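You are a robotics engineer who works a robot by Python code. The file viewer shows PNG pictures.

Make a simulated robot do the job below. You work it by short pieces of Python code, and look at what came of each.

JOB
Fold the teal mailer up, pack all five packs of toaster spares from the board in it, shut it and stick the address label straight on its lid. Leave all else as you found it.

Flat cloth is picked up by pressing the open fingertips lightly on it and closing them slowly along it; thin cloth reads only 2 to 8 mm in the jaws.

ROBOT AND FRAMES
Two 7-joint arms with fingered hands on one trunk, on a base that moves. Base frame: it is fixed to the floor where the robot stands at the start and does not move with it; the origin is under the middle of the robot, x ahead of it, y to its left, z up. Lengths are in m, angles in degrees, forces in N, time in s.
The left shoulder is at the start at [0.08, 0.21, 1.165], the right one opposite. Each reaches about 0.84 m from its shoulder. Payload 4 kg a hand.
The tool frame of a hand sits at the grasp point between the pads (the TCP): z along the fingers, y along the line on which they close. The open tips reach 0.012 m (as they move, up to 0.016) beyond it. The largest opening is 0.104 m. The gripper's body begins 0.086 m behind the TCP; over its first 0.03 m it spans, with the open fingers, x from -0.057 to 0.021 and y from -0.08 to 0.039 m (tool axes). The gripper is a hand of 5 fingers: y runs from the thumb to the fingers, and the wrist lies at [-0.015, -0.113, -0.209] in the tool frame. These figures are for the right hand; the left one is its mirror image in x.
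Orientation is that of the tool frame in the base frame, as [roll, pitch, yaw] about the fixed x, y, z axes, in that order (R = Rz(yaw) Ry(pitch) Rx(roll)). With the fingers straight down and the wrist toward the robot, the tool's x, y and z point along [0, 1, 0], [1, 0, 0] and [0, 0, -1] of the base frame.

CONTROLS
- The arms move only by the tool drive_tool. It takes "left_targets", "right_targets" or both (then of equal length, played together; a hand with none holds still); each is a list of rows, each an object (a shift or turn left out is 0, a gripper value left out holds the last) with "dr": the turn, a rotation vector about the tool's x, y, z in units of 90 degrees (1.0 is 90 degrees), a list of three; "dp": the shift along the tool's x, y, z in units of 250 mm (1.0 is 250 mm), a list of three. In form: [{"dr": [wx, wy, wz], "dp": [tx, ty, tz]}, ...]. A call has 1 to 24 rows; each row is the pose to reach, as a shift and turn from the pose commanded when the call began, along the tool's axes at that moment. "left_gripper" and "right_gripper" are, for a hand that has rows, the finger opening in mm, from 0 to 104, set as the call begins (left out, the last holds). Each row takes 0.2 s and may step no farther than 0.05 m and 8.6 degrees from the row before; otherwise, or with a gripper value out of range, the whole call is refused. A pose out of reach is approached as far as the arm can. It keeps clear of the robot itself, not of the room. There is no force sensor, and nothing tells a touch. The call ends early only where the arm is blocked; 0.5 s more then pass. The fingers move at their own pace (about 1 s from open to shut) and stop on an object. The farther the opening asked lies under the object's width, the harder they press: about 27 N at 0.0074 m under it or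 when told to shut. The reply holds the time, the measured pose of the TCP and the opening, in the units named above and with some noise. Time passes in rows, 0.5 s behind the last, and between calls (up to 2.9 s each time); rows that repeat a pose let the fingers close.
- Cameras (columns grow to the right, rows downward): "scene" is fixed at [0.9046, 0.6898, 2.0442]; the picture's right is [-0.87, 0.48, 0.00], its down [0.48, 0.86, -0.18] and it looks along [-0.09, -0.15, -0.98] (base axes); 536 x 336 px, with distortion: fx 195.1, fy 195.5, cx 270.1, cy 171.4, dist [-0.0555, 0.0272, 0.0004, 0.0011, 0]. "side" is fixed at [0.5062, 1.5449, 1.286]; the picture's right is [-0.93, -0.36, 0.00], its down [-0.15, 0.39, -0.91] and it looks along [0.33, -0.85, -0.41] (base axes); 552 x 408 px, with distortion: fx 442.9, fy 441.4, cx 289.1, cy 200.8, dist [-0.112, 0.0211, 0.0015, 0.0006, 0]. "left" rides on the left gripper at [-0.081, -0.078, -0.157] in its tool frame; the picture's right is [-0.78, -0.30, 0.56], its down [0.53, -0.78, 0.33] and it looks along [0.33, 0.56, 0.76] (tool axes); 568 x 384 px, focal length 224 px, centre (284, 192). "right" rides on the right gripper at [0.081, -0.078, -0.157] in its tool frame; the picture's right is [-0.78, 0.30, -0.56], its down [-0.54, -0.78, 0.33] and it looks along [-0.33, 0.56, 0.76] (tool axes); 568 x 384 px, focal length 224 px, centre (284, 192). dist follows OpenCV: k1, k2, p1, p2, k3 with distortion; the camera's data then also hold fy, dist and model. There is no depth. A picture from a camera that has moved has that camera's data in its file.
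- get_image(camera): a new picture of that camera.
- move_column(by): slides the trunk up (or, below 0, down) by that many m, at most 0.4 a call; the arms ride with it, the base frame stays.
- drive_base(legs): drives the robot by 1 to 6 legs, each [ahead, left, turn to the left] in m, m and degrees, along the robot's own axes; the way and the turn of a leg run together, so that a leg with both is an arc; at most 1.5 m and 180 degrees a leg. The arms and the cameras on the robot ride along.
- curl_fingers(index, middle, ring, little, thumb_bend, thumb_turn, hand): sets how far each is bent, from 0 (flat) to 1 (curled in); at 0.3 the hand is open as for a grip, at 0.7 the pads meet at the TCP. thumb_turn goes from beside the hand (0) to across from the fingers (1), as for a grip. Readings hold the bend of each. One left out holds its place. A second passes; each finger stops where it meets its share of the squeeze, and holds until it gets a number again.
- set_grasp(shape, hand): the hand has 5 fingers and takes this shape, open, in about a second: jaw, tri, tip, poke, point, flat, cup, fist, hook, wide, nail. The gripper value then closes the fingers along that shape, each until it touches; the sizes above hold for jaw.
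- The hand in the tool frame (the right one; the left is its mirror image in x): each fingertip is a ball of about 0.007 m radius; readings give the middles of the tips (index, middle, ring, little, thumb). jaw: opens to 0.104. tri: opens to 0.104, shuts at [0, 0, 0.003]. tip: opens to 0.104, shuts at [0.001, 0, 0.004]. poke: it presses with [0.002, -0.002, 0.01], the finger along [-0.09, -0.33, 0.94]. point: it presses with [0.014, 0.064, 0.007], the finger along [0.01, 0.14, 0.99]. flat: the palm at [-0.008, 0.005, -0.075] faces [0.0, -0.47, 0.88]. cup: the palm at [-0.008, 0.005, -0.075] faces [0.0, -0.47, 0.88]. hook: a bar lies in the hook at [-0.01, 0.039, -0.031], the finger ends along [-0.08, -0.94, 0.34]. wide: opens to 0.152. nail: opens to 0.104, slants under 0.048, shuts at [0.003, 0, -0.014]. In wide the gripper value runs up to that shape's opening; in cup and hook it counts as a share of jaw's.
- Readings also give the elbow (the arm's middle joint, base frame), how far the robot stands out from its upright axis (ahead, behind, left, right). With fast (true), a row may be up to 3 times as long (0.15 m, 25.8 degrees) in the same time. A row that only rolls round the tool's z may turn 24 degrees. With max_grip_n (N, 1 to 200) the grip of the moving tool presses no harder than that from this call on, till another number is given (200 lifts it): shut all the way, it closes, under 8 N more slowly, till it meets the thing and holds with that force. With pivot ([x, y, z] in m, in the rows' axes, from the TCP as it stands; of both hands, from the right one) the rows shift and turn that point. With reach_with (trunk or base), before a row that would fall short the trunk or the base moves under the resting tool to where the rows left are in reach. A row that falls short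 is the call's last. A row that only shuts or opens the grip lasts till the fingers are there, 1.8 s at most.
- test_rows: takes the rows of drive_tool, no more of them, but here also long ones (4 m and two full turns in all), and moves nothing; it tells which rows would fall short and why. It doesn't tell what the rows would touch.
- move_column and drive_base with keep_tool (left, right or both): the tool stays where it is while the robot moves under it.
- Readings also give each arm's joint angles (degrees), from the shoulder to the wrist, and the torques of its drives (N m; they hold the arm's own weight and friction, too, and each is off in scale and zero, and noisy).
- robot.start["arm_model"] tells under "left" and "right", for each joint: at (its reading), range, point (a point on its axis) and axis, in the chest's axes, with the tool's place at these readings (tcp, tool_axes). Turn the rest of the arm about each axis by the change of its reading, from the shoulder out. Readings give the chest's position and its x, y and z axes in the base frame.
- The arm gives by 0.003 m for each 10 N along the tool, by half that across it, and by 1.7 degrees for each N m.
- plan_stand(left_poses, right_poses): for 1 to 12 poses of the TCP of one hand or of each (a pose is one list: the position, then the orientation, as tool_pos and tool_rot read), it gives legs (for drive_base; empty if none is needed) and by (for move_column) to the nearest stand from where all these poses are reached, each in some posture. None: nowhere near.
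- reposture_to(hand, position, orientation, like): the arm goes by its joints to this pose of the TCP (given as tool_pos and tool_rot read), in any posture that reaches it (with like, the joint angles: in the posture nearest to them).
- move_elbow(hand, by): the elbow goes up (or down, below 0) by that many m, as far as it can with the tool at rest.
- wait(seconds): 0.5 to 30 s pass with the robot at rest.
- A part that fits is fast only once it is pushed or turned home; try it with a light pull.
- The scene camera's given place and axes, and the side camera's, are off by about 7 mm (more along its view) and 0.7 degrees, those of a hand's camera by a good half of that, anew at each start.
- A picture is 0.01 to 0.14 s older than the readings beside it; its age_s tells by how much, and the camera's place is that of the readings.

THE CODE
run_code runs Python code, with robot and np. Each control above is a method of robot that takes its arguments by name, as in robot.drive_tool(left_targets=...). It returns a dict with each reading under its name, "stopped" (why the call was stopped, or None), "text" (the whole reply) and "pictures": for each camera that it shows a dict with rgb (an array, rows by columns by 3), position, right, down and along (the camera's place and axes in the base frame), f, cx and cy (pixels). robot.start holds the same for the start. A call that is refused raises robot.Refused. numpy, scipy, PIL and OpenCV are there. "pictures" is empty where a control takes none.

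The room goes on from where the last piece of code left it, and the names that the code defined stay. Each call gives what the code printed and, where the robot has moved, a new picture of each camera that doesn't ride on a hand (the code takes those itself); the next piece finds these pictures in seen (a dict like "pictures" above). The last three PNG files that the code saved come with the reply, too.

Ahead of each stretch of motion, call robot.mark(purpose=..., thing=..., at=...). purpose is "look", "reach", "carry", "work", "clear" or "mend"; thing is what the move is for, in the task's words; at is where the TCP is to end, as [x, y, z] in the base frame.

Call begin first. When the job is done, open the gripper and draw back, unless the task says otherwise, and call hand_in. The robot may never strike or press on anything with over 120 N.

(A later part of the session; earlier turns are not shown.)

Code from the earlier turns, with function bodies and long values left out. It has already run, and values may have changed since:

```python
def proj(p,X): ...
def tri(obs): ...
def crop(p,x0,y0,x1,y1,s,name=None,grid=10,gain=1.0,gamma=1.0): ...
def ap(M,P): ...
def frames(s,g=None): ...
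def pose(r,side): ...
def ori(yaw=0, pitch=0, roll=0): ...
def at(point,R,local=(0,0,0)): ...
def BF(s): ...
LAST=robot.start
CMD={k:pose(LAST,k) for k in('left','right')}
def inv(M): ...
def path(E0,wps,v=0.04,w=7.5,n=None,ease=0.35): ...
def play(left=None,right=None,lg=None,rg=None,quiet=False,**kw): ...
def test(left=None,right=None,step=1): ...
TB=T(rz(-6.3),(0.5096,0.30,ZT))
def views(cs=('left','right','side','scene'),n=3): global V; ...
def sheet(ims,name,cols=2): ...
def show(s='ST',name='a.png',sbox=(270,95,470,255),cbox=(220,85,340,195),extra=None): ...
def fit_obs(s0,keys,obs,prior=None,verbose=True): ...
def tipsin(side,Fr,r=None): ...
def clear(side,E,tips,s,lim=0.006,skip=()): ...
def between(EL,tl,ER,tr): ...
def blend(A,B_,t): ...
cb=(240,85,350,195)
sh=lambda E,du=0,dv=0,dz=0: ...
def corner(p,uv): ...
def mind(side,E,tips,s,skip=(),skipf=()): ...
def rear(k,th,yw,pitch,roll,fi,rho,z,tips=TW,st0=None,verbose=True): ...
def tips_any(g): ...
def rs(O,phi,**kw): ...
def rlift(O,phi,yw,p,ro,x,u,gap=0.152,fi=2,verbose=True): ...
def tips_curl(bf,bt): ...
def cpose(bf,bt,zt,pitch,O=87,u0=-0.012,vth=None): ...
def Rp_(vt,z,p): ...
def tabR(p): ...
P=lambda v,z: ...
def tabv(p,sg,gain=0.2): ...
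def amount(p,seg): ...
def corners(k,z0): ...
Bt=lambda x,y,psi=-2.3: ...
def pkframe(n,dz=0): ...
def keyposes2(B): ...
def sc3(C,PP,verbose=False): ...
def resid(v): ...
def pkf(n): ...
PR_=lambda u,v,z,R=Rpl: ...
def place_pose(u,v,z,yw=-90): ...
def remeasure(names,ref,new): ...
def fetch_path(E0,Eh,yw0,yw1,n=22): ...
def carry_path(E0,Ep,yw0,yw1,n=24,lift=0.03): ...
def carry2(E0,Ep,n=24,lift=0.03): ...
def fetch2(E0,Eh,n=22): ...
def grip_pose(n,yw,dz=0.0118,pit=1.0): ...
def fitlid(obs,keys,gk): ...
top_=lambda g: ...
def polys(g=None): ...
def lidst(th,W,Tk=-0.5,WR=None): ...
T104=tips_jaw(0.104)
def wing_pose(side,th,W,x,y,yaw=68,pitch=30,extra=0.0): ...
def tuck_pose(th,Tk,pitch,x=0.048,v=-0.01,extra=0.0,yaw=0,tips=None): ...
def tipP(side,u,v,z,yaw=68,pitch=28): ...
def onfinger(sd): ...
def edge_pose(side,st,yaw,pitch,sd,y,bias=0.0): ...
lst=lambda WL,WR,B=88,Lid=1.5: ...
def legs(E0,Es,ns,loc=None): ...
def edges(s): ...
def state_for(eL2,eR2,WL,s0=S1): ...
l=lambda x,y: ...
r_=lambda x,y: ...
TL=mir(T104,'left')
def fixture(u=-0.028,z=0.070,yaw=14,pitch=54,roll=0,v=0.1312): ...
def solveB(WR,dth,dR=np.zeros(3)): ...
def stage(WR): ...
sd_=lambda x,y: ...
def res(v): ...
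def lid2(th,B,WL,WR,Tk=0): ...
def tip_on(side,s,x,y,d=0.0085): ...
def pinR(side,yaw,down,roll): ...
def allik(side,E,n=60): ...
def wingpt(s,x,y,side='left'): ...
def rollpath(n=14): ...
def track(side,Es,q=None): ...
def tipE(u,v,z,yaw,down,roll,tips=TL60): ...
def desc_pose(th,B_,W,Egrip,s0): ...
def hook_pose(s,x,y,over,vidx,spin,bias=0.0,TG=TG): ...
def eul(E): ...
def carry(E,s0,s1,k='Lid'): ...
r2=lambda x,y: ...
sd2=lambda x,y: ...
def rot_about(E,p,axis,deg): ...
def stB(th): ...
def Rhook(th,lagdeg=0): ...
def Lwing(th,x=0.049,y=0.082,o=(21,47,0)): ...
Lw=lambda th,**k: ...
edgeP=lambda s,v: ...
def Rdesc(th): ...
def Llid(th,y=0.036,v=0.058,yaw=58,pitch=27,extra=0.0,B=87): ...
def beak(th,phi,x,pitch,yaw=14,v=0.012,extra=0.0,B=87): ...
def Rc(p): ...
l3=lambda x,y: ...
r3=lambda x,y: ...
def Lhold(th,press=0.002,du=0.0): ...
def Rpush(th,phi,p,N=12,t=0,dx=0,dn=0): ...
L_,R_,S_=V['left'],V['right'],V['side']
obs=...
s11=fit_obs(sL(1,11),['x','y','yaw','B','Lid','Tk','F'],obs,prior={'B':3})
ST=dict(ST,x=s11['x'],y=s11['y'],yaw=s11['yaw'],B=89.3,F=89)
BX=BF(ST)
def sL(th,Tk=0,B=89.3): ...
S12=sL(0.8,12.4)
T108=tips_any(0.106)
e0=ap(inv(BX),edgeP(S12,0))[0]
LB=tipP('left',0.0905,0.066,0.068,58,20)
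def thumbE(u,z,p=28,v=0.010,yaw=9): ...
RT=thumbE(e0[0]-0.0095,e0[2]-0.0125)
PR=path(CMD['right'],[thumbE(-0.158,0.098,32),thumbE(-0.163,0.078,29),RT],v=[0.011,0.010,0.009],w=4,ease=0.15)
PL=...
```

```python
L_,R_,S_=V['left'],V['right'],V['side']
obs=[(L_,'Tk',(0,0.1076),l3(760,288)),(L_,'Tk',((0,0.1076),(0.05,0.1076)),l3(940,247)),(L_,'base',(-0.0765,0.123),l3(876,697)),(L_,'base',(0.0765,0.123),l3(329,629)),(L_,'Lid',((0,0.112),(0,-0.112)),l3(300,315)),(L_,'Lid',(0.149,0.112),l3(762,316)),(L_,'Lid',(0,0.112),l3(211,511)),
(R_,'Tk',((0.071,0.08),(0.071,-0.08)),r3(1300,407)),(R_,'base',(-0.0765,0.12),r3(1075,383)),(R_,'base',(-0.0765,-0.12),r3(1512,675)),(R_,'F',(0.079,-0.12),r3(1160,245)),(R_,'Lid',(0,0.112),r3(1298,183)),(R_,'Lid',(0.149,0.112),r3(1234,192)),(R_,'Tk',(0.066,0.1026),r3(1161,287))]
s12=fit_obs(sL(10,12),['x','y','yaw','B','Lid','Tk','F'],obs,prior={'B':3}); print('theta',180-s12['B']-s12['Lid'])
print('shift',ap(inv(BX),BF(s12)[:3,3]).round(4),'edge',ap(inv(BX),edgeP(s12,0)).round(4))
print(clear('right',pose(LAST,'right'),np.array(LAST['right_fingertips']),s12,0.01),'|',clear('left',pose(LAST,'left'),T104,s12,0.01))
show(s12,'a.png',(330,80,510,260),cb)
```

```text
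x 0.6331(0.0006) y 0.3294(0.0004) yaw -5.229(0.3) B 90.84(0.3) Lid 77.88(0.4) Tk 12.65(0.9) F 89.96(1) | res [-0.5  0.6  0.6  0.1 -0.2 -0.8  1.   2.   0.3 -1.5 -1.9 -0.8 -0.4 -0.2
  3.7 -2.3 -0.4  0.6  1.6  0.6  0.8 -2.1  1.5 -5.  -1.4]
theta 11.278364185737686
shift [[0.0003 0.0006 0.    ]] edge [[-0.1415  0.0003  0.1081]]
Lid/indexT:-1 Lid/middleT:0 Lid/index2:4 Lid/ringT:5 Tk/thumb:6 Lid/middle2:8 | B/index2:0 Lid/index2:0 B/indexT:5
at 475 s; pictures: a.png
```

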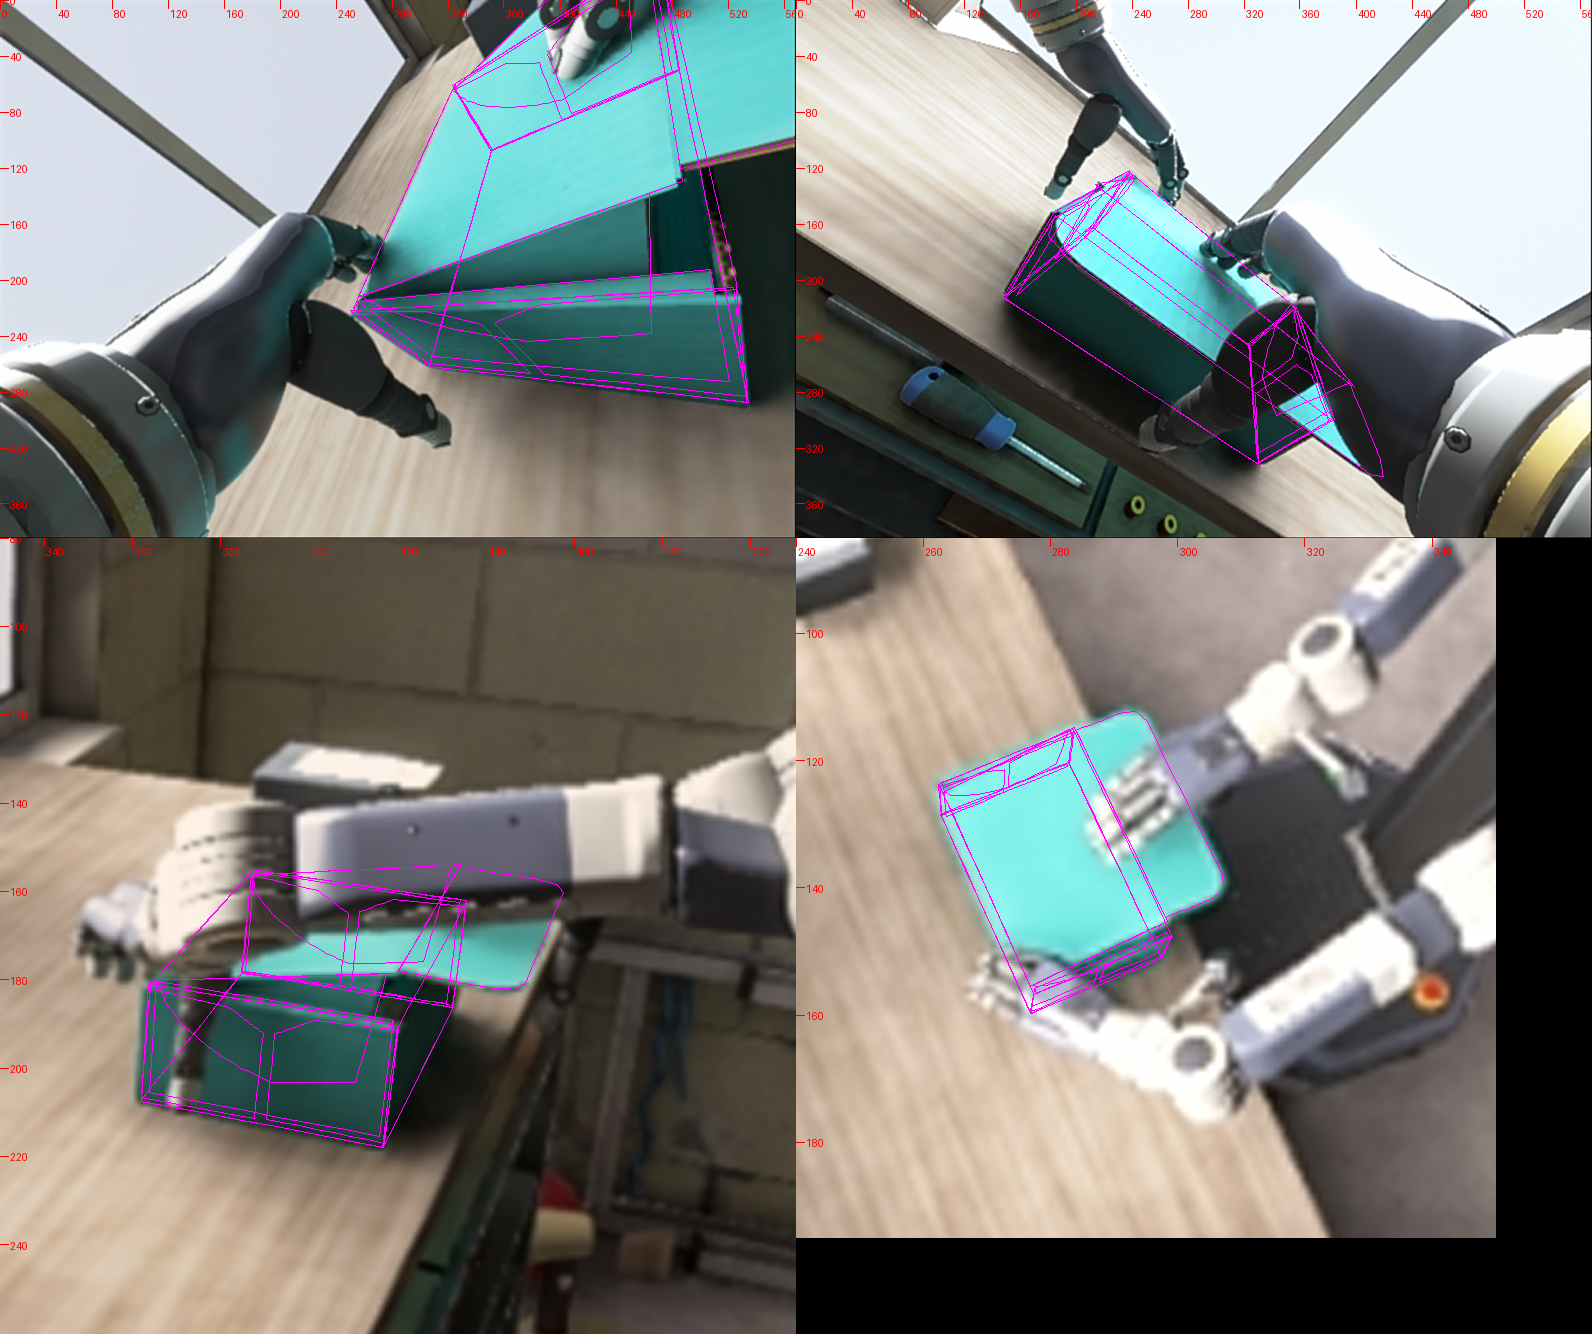

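```python
cT=T108[4]+np.array([0,0.0138,-0.013])
def edgeE(u,z,p,v=0.010,yaw=9): return BX@at((u,v,z),ori(yaw,p),cT)
def link(u,z):
    D=np.hypot(0.077-u,z-0.0797); Tk=np.degrees(np.arccos(np.clip((D*D-0.149**2-0.071**2)/(2*0.149*0.071),-1,1)))
    return np.degrees(np.arctan2(z-0.0797,0.077-u)+np.arcsin(0.071*np.sin(np.radians(Tk))/D)),Tk
E1=edgeE(-0.1445,0.1075,10); print(ap(inv(BX)@E1,T108[[0,1,4]]).round(4).tolist(),clear('right',E1,T108,s12,0.008))
Em_=sh(blend(CMD['right'],E1,0.55),-0.003,0,0.0)
KP_=[(-0.139,0.1072,11,0.003),(-0.133,0.106,15,0.007),(-0.127,0.104,21,0.011),(-0.120,0.101,27,0.014)]
KR=[edgeE(u,z,p) for u,z,p,_ in KP_]; KL=[sh(LB,-d,0,0) for *_,d in KP_]
PR=legs(CMD['right'],[Em_,E1],[2,2],T108[0])+legs(E1,KR,[1,2,2,2],cT); PL=[CMD['left']]*4+legs(CMD['left'],KL,[1,2,2,2])
for E in PR[:4]: print(ap(inv(BX)@E,T108[[0,4]]).round(4).tolist(),clear('right',E,T108,s12,0.008))
for (u,z,p,_),E in zip(KP_,KR):
    th,Tk=link(u-0.005,z); print('%.0f %.0f'%(th,Tk),clear('right',E,T108,sL(th,Tk),0.012))
fut=[edgeE(-0.10,0.098,28),edgeE(-0.08,0.102,28),edgeE(-0.06,0.106,28)]
for E,(u,z) in zip(fut,((-0.104,0.098),(-0.084,0.102),(-0.063,0.106))):
    th,Tk=link(u,z); print('%.0f %.0f'%(th,Tk),clear('right',E,T108,sL(th,Tk),0.012),between(LB,T104,E,T108))
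test(right=PR+fut)
```

```text
[[-0.0389, 0.0327, 0.1123], [-0.036, 0.016, 0.1114], [-0.1557, 0.0082, 0.0923]] Lid/middleT:1 Lid/indexT:1 Tk/thumb:3 Lid/ringT:5
[[-0.0451, 0.0327, 0.1121], [-0.1544, 0.0094, 0.0657]] Lid/middleT:-1 Lid/indexT:0 Lid/ringT:4 Lid/index2:6 Tk/thumb:6 Lid/middle2:8
[[-0.0443, 0.0328, 0.1123], [-0.1572, 0.0089, 0.0757]] Lid/middleT:0 Lid/indexT:0 Lid/ringT:4 Tk/thumb:6 Lid/index2:7
[[-0.0416, 0.0328, 0.1123], [-0.1567, 0.0085, 0.0839]] Lid/middleT:0 Lid/indexT:1 Tk/thumb:4 Lid/ringT:5 Lid/index2:8
[[-0.0389, 0.0327, 0.1123], [-0.1557, 0.0082, 0.0923]] Lid/middleT:1 Lid/indexT:1 Tk/thumb:3 Lid/ringT:5
7 0 Tk/thumb:-2 Tk/thumbT:9 Lid/middleT:11 Lid/indexT:12
14 22 Tk/thumb:-5 Lid/middleT:5 Lid/indexT:5 Tk/thumbT:8 Lid/ringT:10
18 36 Tk/thumb:-4 Lid/indexT:7 Lid/middleT:7 Tk/thumbT:8 Lid/ringT:11
21 49 Tk/thumb:-4 Tk/thumbT:9 Lid/indexT:10 Lid/middleT:10
28 74 Tk/thumb:-3 Lid/indexT:5 Lid/middleT:5 Lid/index2:8 Tk/thumbT:9 Lid/ringT:10 Lid/middle2:11 L index1 - R indexT 80 mm
34 92 Tk/thumb:-3 F/thumbT:0 Lid/indexT:9 Tk/thumbT:9 Lid/middleT:10 F/thumb:11 Lid/index2:11 L index1 - R indexT 68 mm
39 109 Tk/thumb:-2 F/thumbT:6 Tk/thumbT:9 L index1 - R indexT 59 mm
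right every row is in reach
right fingertips at the last pose, as now bent (base frame): [[0.673, 0.356, 0.905], [0.675, 0.34, 0.905], [0.676, 0.323, 0.909], [0.664, 0.307, 0.923], [0.567, 0.344, 0.85]]
at 477 s; pictures: scene, side
```

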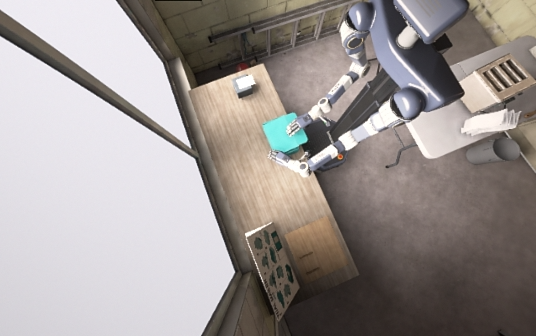

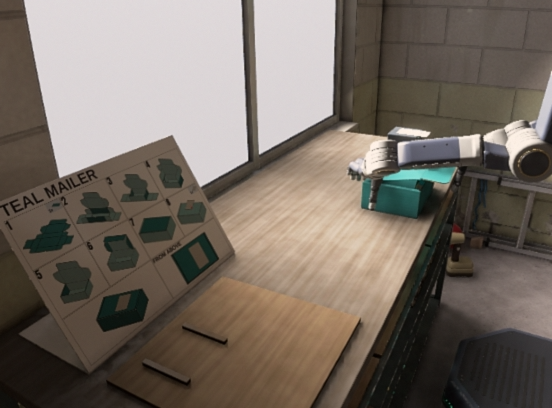

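```python
KP_=[(-0.139,0.1072,12,0.003),(-0.133,0.106,17,0.007),(-0.127,0.104,23,0.011),(-0.120,0.101,29,0.014)]
KR=[edgeE(u,z,p) for u,z,p,_ in KP_]; KL=[sh(LB,-d,0,0) for *_,d in KP_]
PR=legs(CMD['right'],[Em_,E1],[2,2],T108[0])+legs(E1,KR,[1,2,2,2],cT); PL=[CMD['left']]*4+legs(CMD['left'],KL,[1,2,2,2])
robot.mark(purpose='work',thing='teal mailer (tuck flap)',at=KR[-1][:3,3].round(3).tolist())
r=play(left=PL,right=PR)
views(); show(sL(21,50),'a.png',(330,80,510,260),cb)
for side in('left','right'): print(side,tipsin(side,BX).round(4).tolist(),LAST[side+'_bend'])
sheet([crop(V['left'],170,0,568,384,2.4,None,20,gain=1.0),crop(V['right'],100,50,468,384,2.4,None,20,gain=1.0)],'b.png')
```

```text
reply: ["left joints allow a turn about the tool's z of: [110.0, -50.0]", "right joints allow a turn about the tool's z of: [20.0, -20.0]"]
left pos [0.0558 0.1179 0.0531] lag mm [4.1 0.9 2.5] deg 1.3 gap 0.1043 q [-3, 18, 18, 64, 53, -65, -86] tq [-2.9, 2.59, -1.29, 3.25, 0.08, -2.28, -0.38]
right pos [-0.0763  0.016   0.1122] lag mm [-2.4 -1.2 -1.7] deg 0.4 gap 0.102 q [13, -22, -43, 99, 123, 24, -133] tq [-0.05, 2.69, -1.08, 9.28, -0.61, -2.45, 0.36]
t 479.5 stopped None
left [[0.0841, 0.0683, 0.0724], [0.0961, 0.0775, 0.0694], [0.1095, 0.087, 0.0723], [0.117, 0.1026, 0.09], [0.0242, 0.1642, 0.0309]] [0.29, 0.3, 0.3, 0.3, 0.3, 0.97]
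right [[-0.0263, 0.0302, 0.1353], [-0.0211, 0.014, 0.1384], [-0.0196, -0.003, 0.1426], [-0.0294, -0.0205, 0.1564], [-0.1264, 0.0061, 0.083]] [0.31, 0.29, 0.29, 0.3, 0.32, 0.98]
at 480 s; pictures: scene, side, a.png, b.png
```

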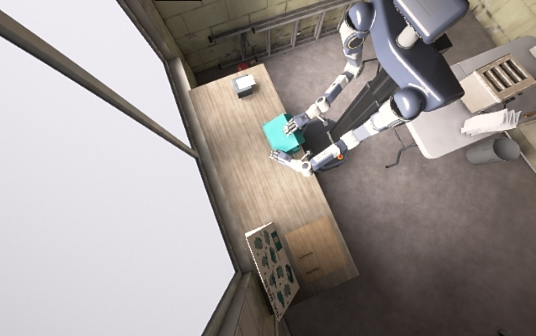

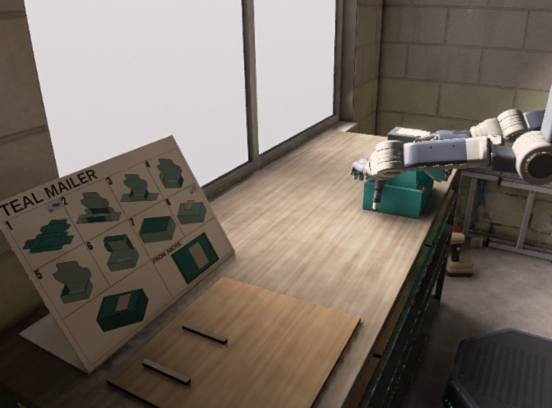

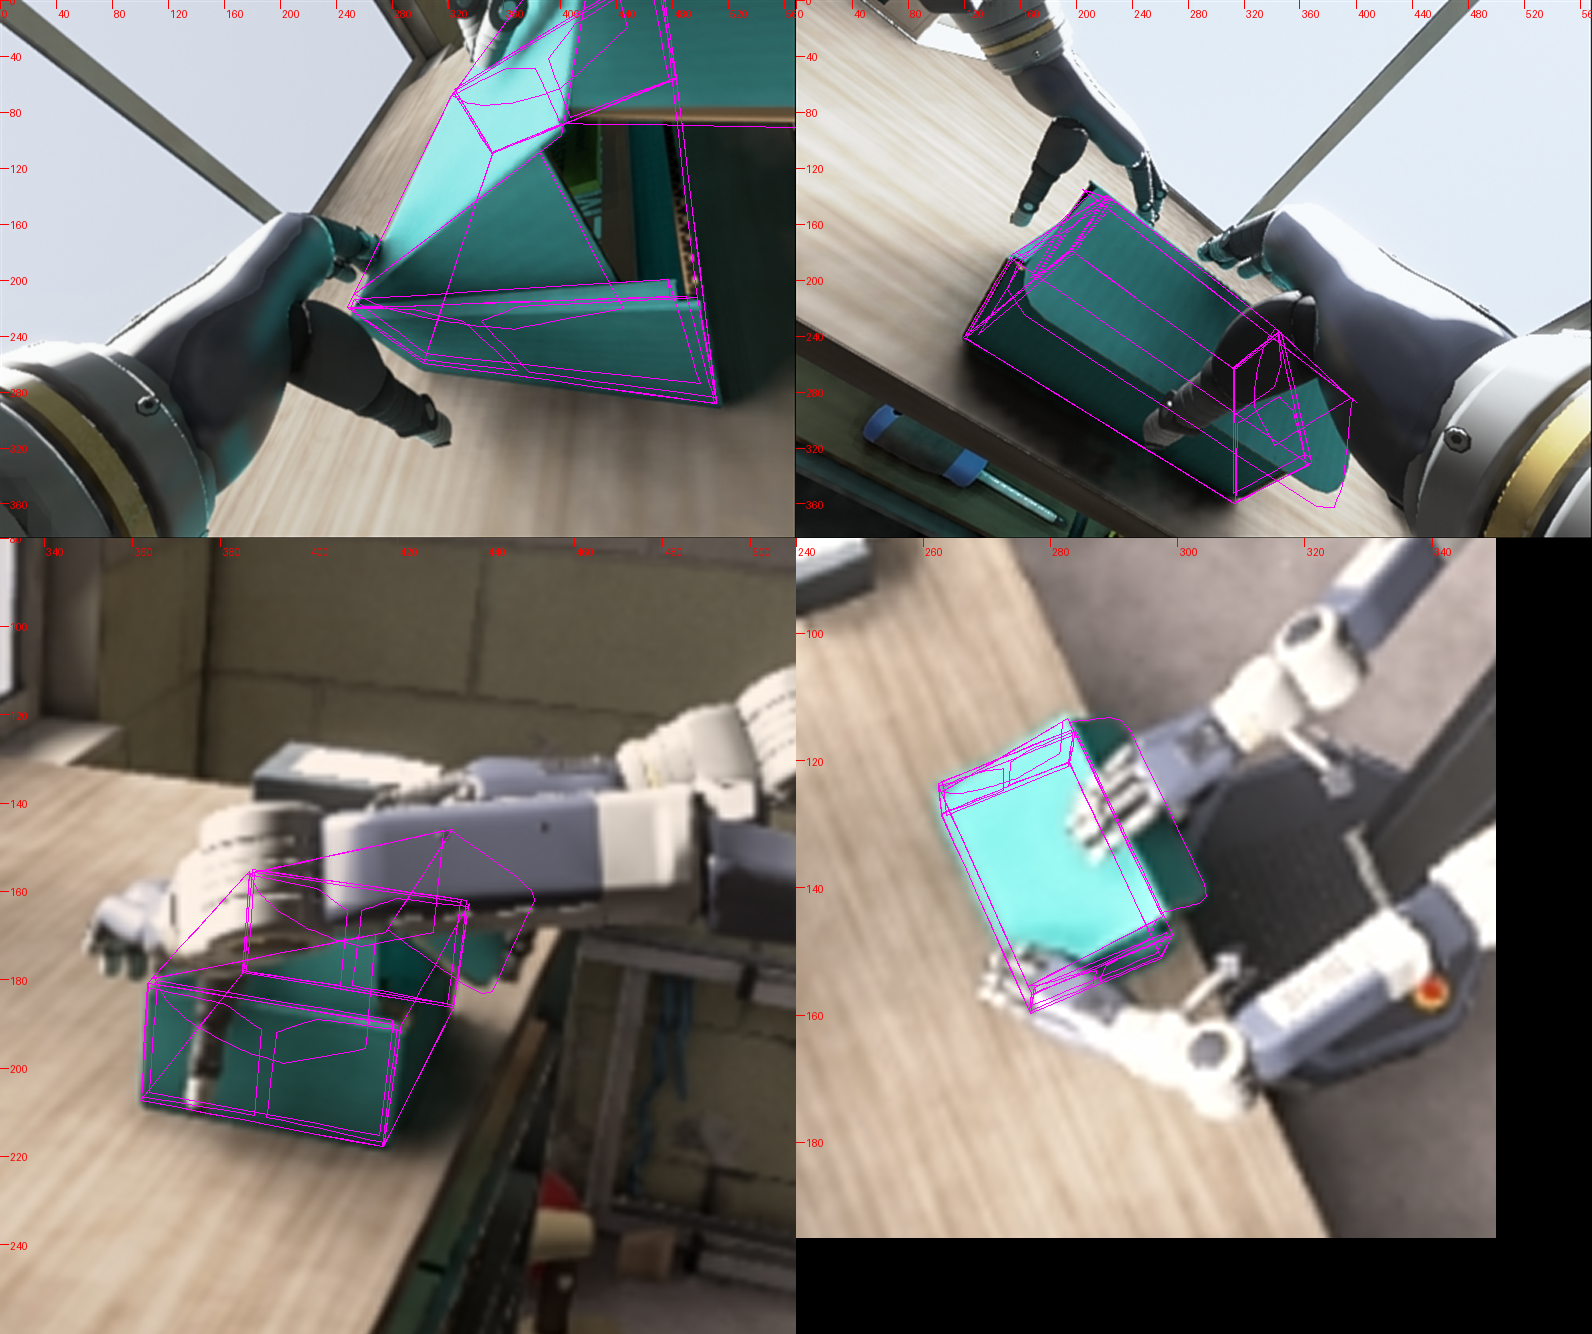

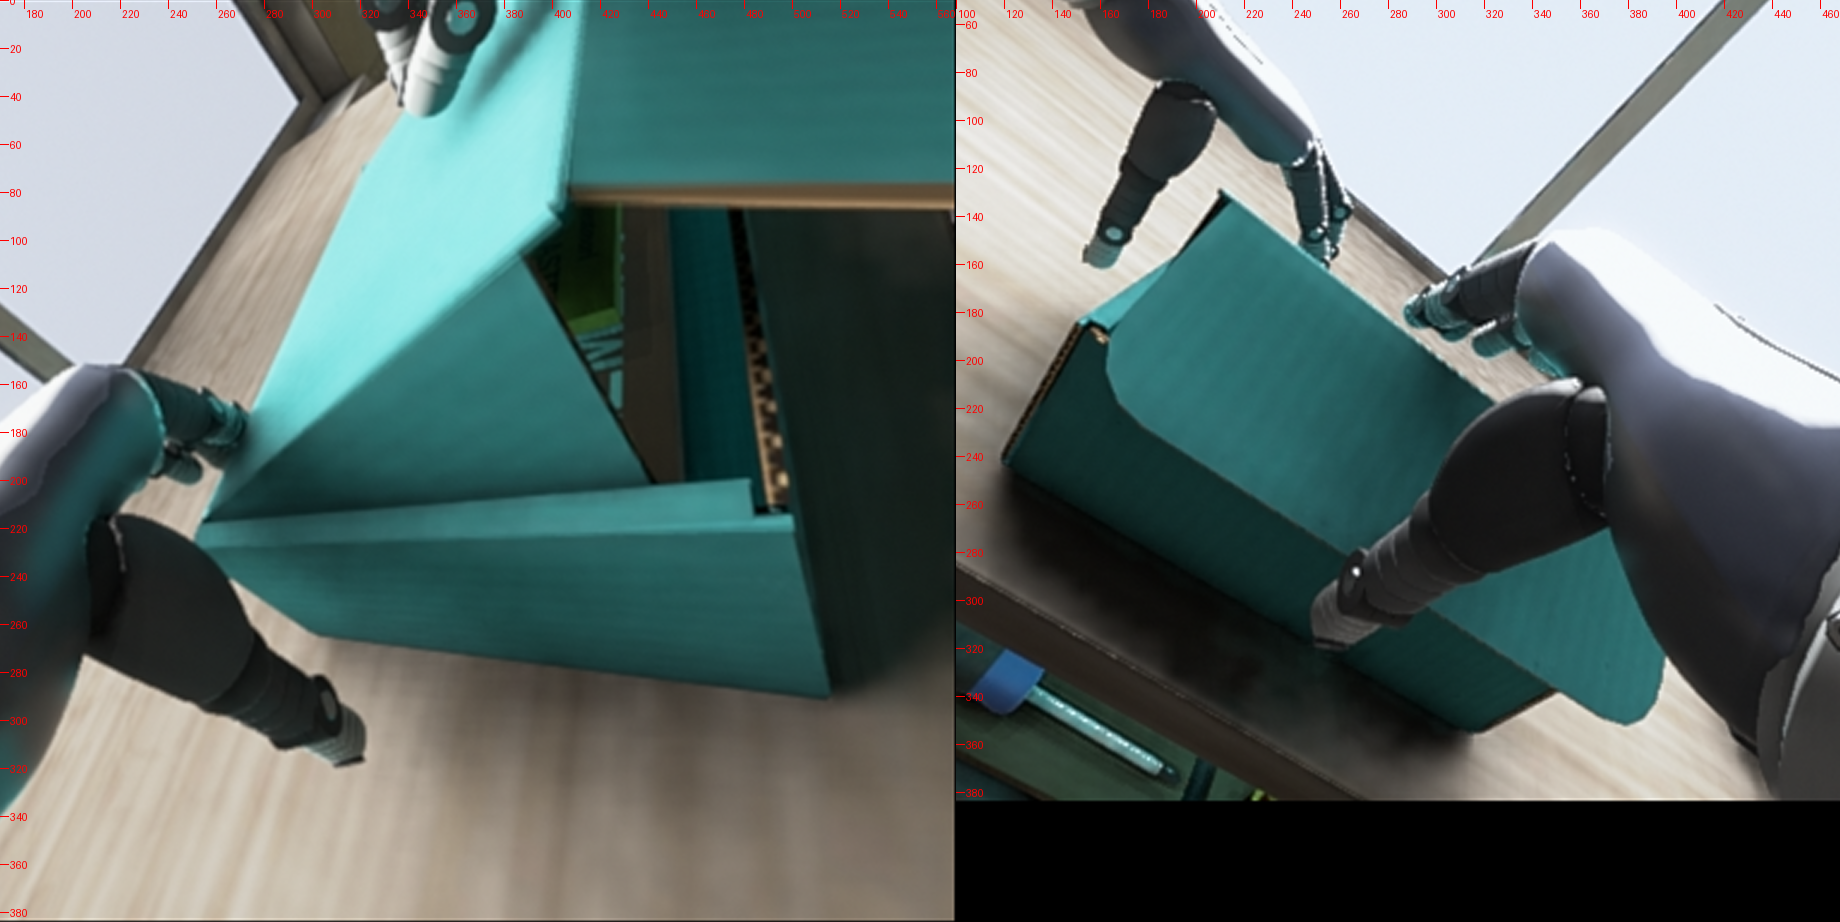

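```python
L_,R_,S_=V['left'],V['right'],V['side']
obs=[(L_,'Tk',(0,0.1076),l3(567,196)),(L_,'Tk',((0,0.1076),(0.05,0.1076)),l3(940,196)),(L_,'base',(-0.0765,0.123),l3(830,697)),(L_,'base',(0.0765,0.123),l3(318,635)),(L_,'Lid',((0,0.112),(0,-0.112)),l3(300,305)),(L_,'Lid',(0.149,0.112),l3(555,215)),(L_,'Lid',(0,0.112),l3(203,521)),(L_,'F',((0.079,-0.12),(0.079,0.12)),l3(758,350)),
(R_,'Tk',((0.071,0.08),(0.071,-0.08)),r3(1250,495)),(R_,'Tk',((0.071,0.08),(0.071,-0.08)),r3(1520,668)),(R_,'base',(-0.0765,0.12),r3(1002,460)),(R_,'base',(-0.0765,-0.12),r3(1472,735)),(R_,'F',(0.079,-0.12),r3(1087,325)),(R_,'Lid',(0.149,0.112),r3(1220,190)),(R_,'Tk',(0.066,0.1026),r3(1115,398)),(R_,'Tk',(0.066,-0.1026),r3(1628,724))]
s13=fit_obs(sL(23,55),['x','y','yaw','B','Lid','Tk','F'],obs,prior={'B':3}); print('theta',180-s13['B']-s13['Lid'])
e1=edgeP(s13,0.007); print('shift',ap(inv(BX),BF(s13)[:3,3]).round(4),'edge',ap(inv(BX),e1).round(4),'edge in tool',ap(inv(pose(LAST,'right')),e1).round(4),'planned',cT.round(4),LAST['right_fingertips'][4])
print(clear('right',pose(LAST,'right'),np.array(LAST['right_fingertips']),s13,0.015))
show(s13,'a.png',(330,80,510,260),cb)
```

```text
x 0.6358(0.0006) y 0.3307(0.0004) yaw -3.221(0.2) B 89.6(0.4) Lid 68.44(0.5) Tk 53.24(2) F 90.23(0.5) | res [ -3.8  -0.7  -1.5   0.7  -0.3  -0.7   0.9   2.3   0.2  -0.5  -3.3  -1.4
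  -0.2  -2.6  -0.8   1.9   1.8  -1.7  -3.5   0.7   0.   -4.    4.  -11.
  -7.9   3.    0. ]
theta 21.963084843923724
shift [[0.0028 0.0022 0.    ]] edge [[-0.1197  0.0046  0.0994]] edge in tool [[-0.0044 -0.0453 -0.0102]] planned [ 0.0001 -0.0472 -0.0114] [-0.0019, -0.0589, 0.0012]
Tk/thumb:0 Lid/indexT:4 Lid/index2:8 Tk/thumbT:8 Lid/middleT:8 Lid/ringT:13 Lid/middle2:15
at 480 s; pictures: a.png
```

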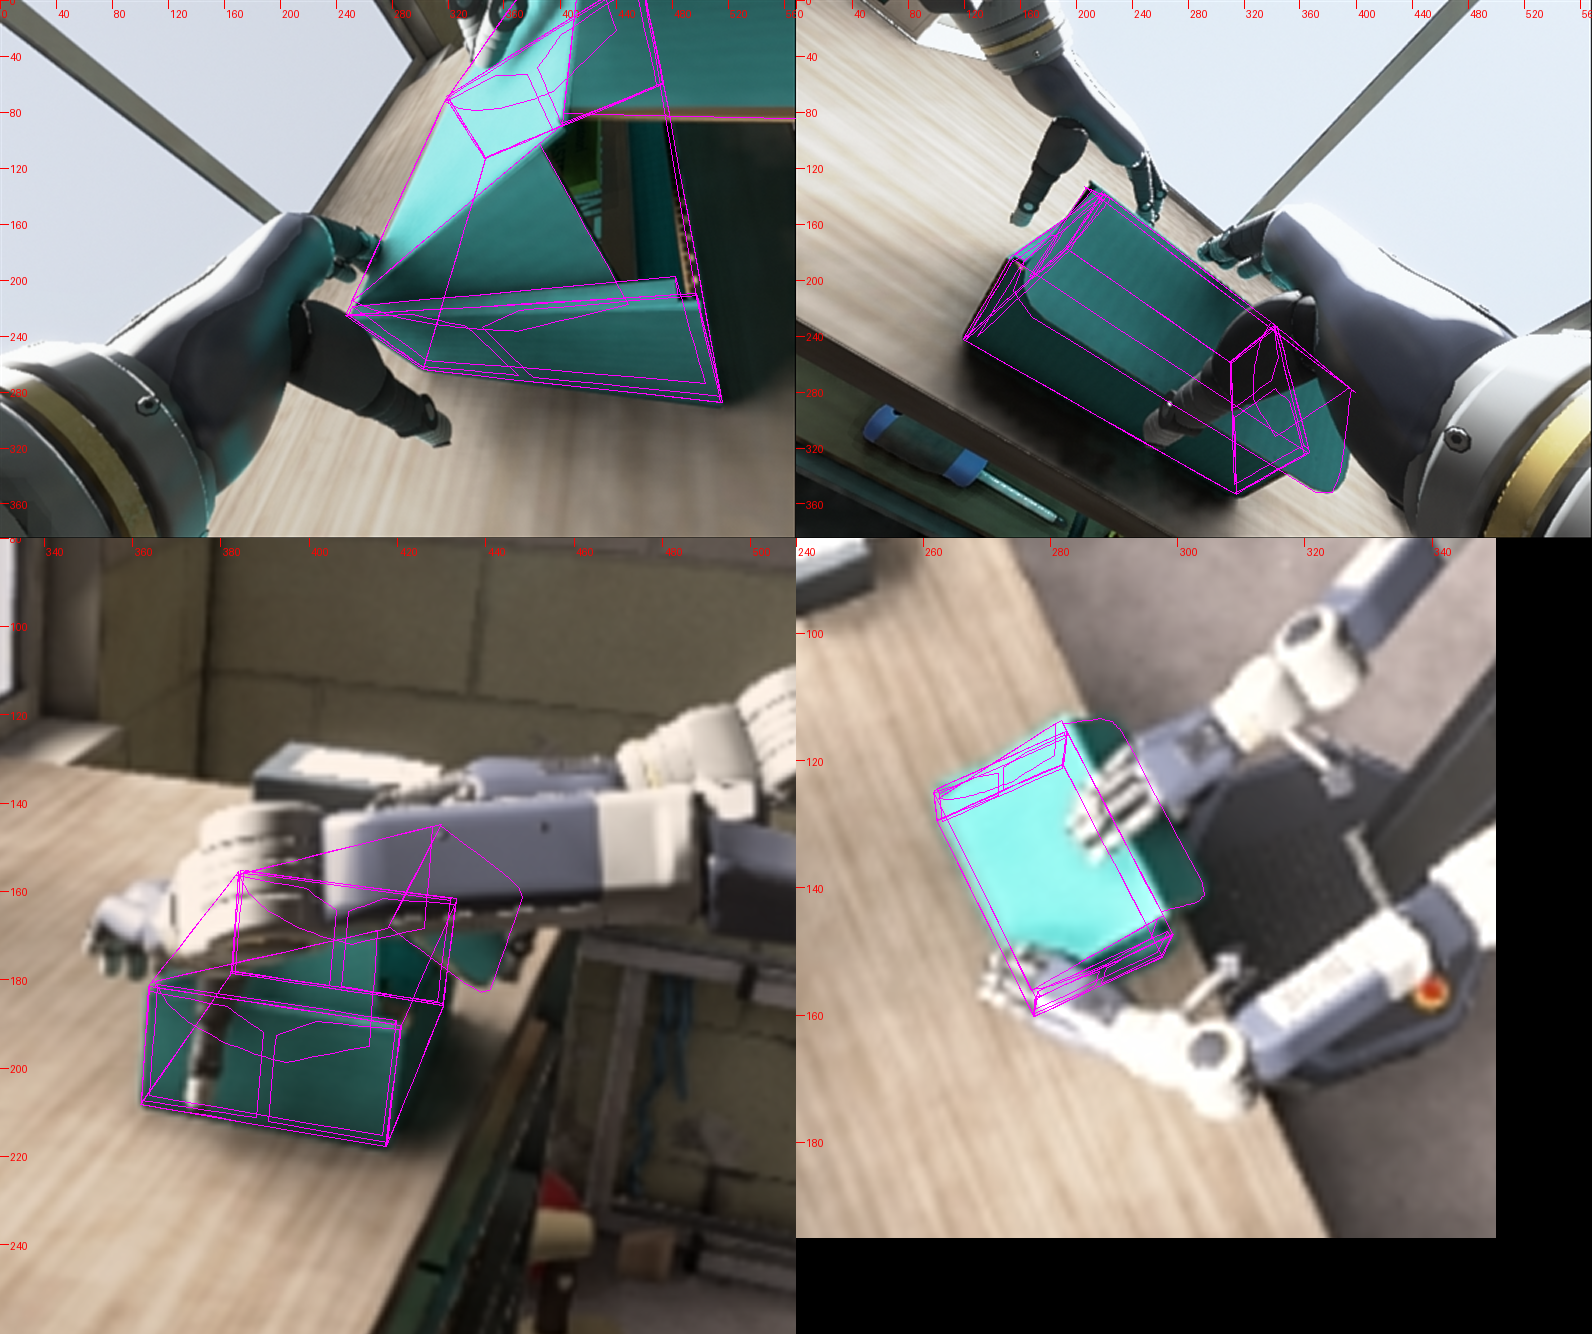

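```python
KP_=[(-0.105,0.102,30,0.013),(-0.090,0.108,31,0.012),(-0.072,0.1105,31,0.011)]
KR=[edgeE(u,z,p,v=0.008) for u,z,p,_ in KP_]; KL=[sh(LB,-d,0,-0.003) for *_,d in KP_]
for (u,z,p,_),E in zip(KP_,KR):
    th,Tk=link(u-0.004,z-0.002); print('%.0f %.0f'%(th,Tk),clear('right',E,T108,sL(th,Tk),0.012))
PR=path(CMD['right'],KR,n=6,ease=0.2); PL=path(CMD['left'],KL,n=6,ease=0.2)
robot.mark(purpose='work',thing='teal mailer (tuck flap)',at=KR[-1][:3,3].round(3).tolist())
r=play(left=PL,right=PR)
views(); show(sL(37,98),'a.png',(330,80,510,260),cb)
for side in('left','right'): print(side,tipsin(side,BX).round(4).tolist(),LAST[side+'_bend'])
sheet([crop(V['left'],170,0,568,384,2.4,None,20,gain=1.2),crop(V['right'],100,50,468,384,2.4,None,20,gain=1.4)],'b.png')
```

```text
27 68 Tk/thumb:-4 Tk/thumbT:7 Lid/indexT:10 Lid/middleT:11
33 83 Tk/thumb:-4 Tk/thumbT:7 F/thumbT:11
37 98 Tk/thumb:-4 F/thumbT:4 Tk/thumbT:7
reply: ["left joints allow a turn about the tool's z of: [110.0, -50.0]", "right joints allow a turn about the tool's z of: [290.0, 0.0]"]
left pos [0.0563 0.1163 0.0543] lag mm [ 1.7 -0.8  6.7] deg 0.9 gap 0.1012 q [-3, 18, 18, 62, 54, -65, -87] tq [-0.57, 3.61, 0.03, 2.87, -0.95, -0.71, -0.4]
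right pos [-0.0286  0.0159  0.1254] lag mm [-2.3  0.7  0.3] deg 0.3 gap 0.0983 q [13, -12, -45, 95, 129, 27, -133] tq [0.33, 3.36, 0.46, 9.14, -0.82, -1.28, 0.09]
t 481.9 stopped None
left [[0.0783, 0.0706, 0.0682], [0.0959, 0.0753, 0.0711], [0.1094, 0.0846, 0.074], [0.1171, 0.1003, 0.0917], [0.0257, 0.1629, 0.0316]] [0.35, 0.3, 0.3, 0.3, 0.3, 0.97]
right [[0.0204, 0.03, 0.1504], [0.0255, 0.0137, 0.1537], [0.0269, -0.0033, 0.1578], [0.0166, -0.021, 0.171], [-0.0782, 0.0093, 0.093]] [0.31, 0.29, 0.29, 0.3, 0.34, 0.97]
at 482 s; pictures: scene, side, a.png, b.png
```

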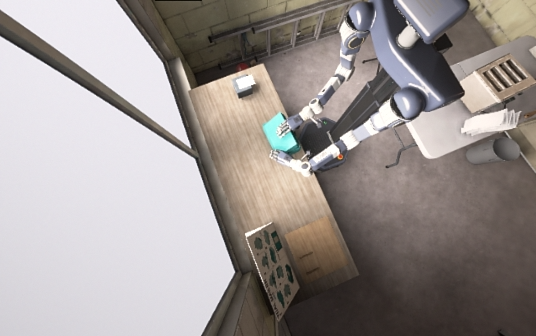

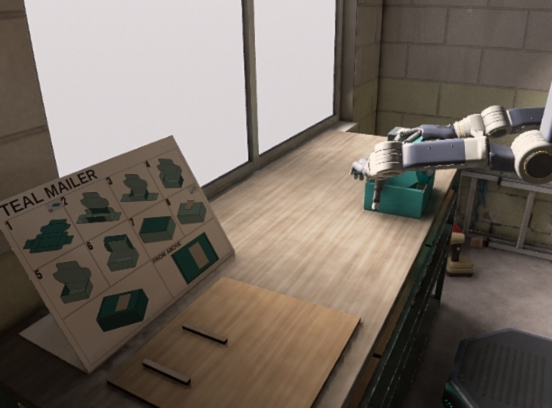

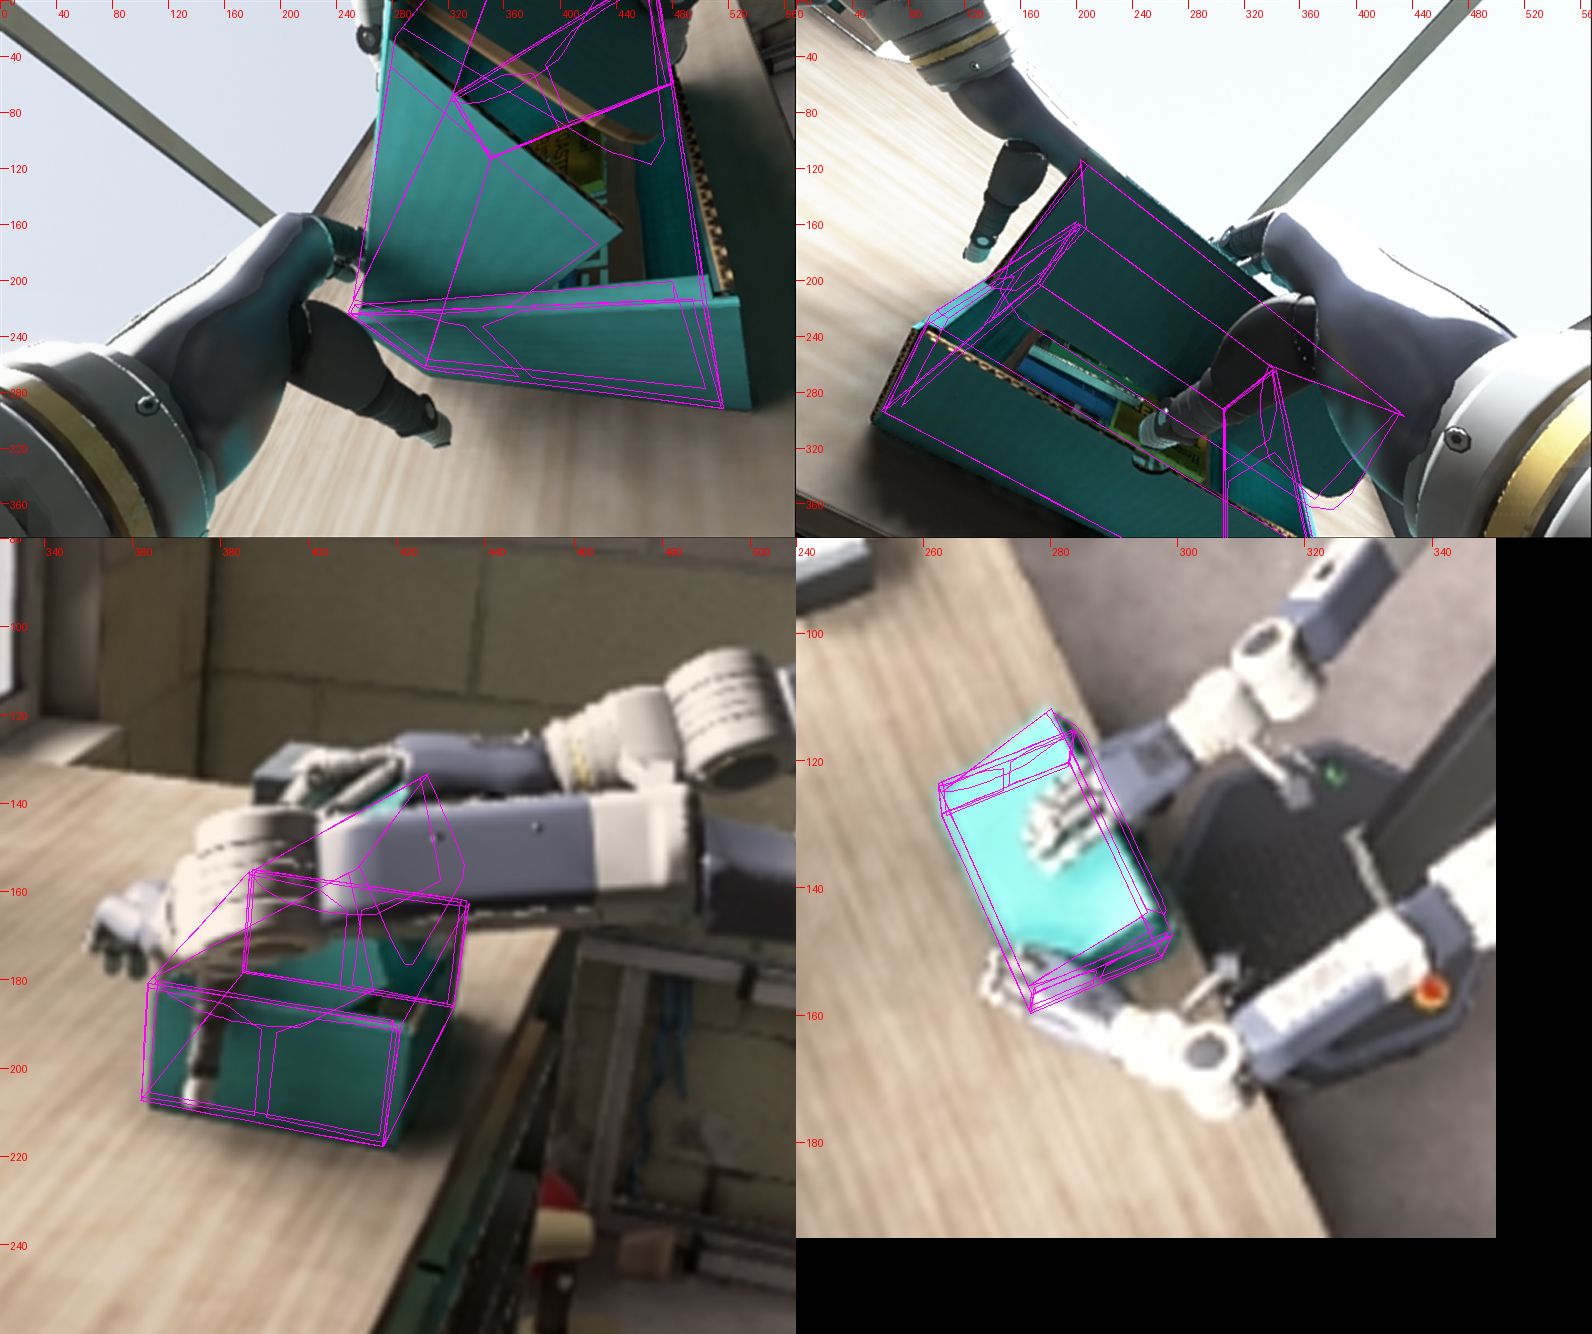

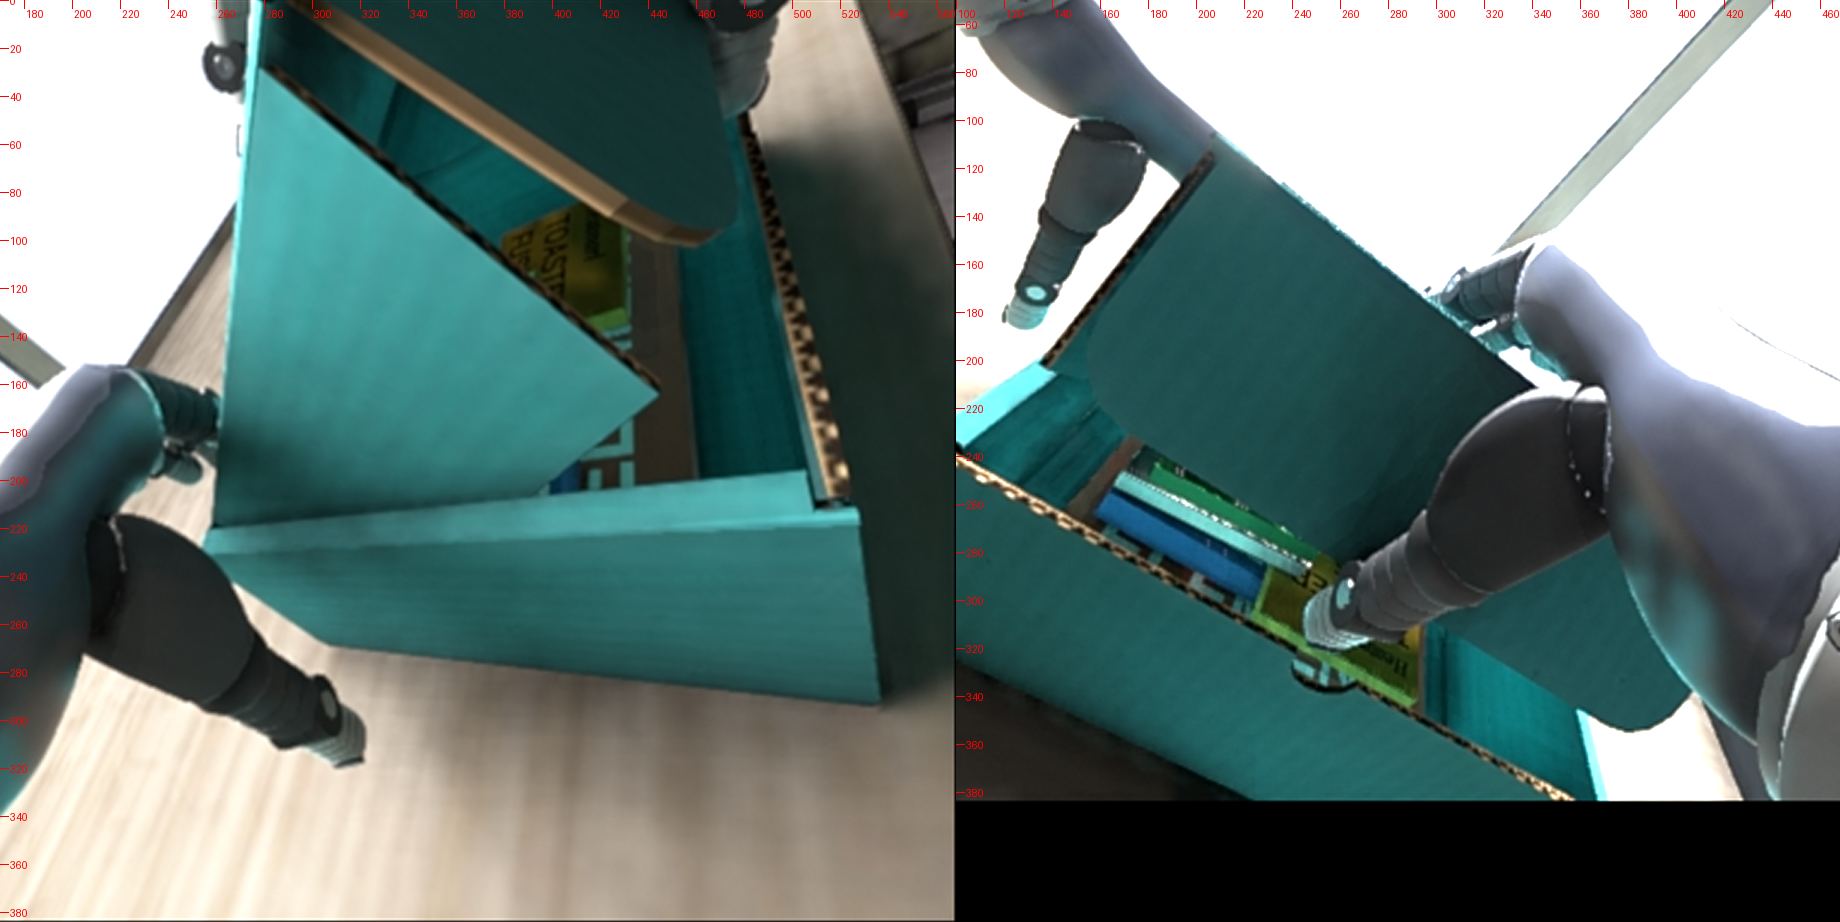

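```python
import inspect
print(ST)
V=views()
show(ST,'a.png')
```

```text
{'x': np.float64(0.6328140060360203), 'y': np.float64(0.32879179607976156), 'z': 0.7612, 'yaw': np.float64(-5.37001975388798), 'pitch': 0, 'roll': 0, 'F': 89, 'B': 89.3, 'FL': 90, 'FR': 89, 'BL': 90, 'BR': 92, 'OL': 90, 'OR': 90, 'SL': 90, 'SR': 90, 'IL': 90, 'IR': 90, 'Lid': np.float64(5.2209847181184825), 'Tk': 0, 'WL': np.float64(101.44614645331754), 'WR': np.float64(91.5714728401978)}
at 482 s; pictures: a.png
```

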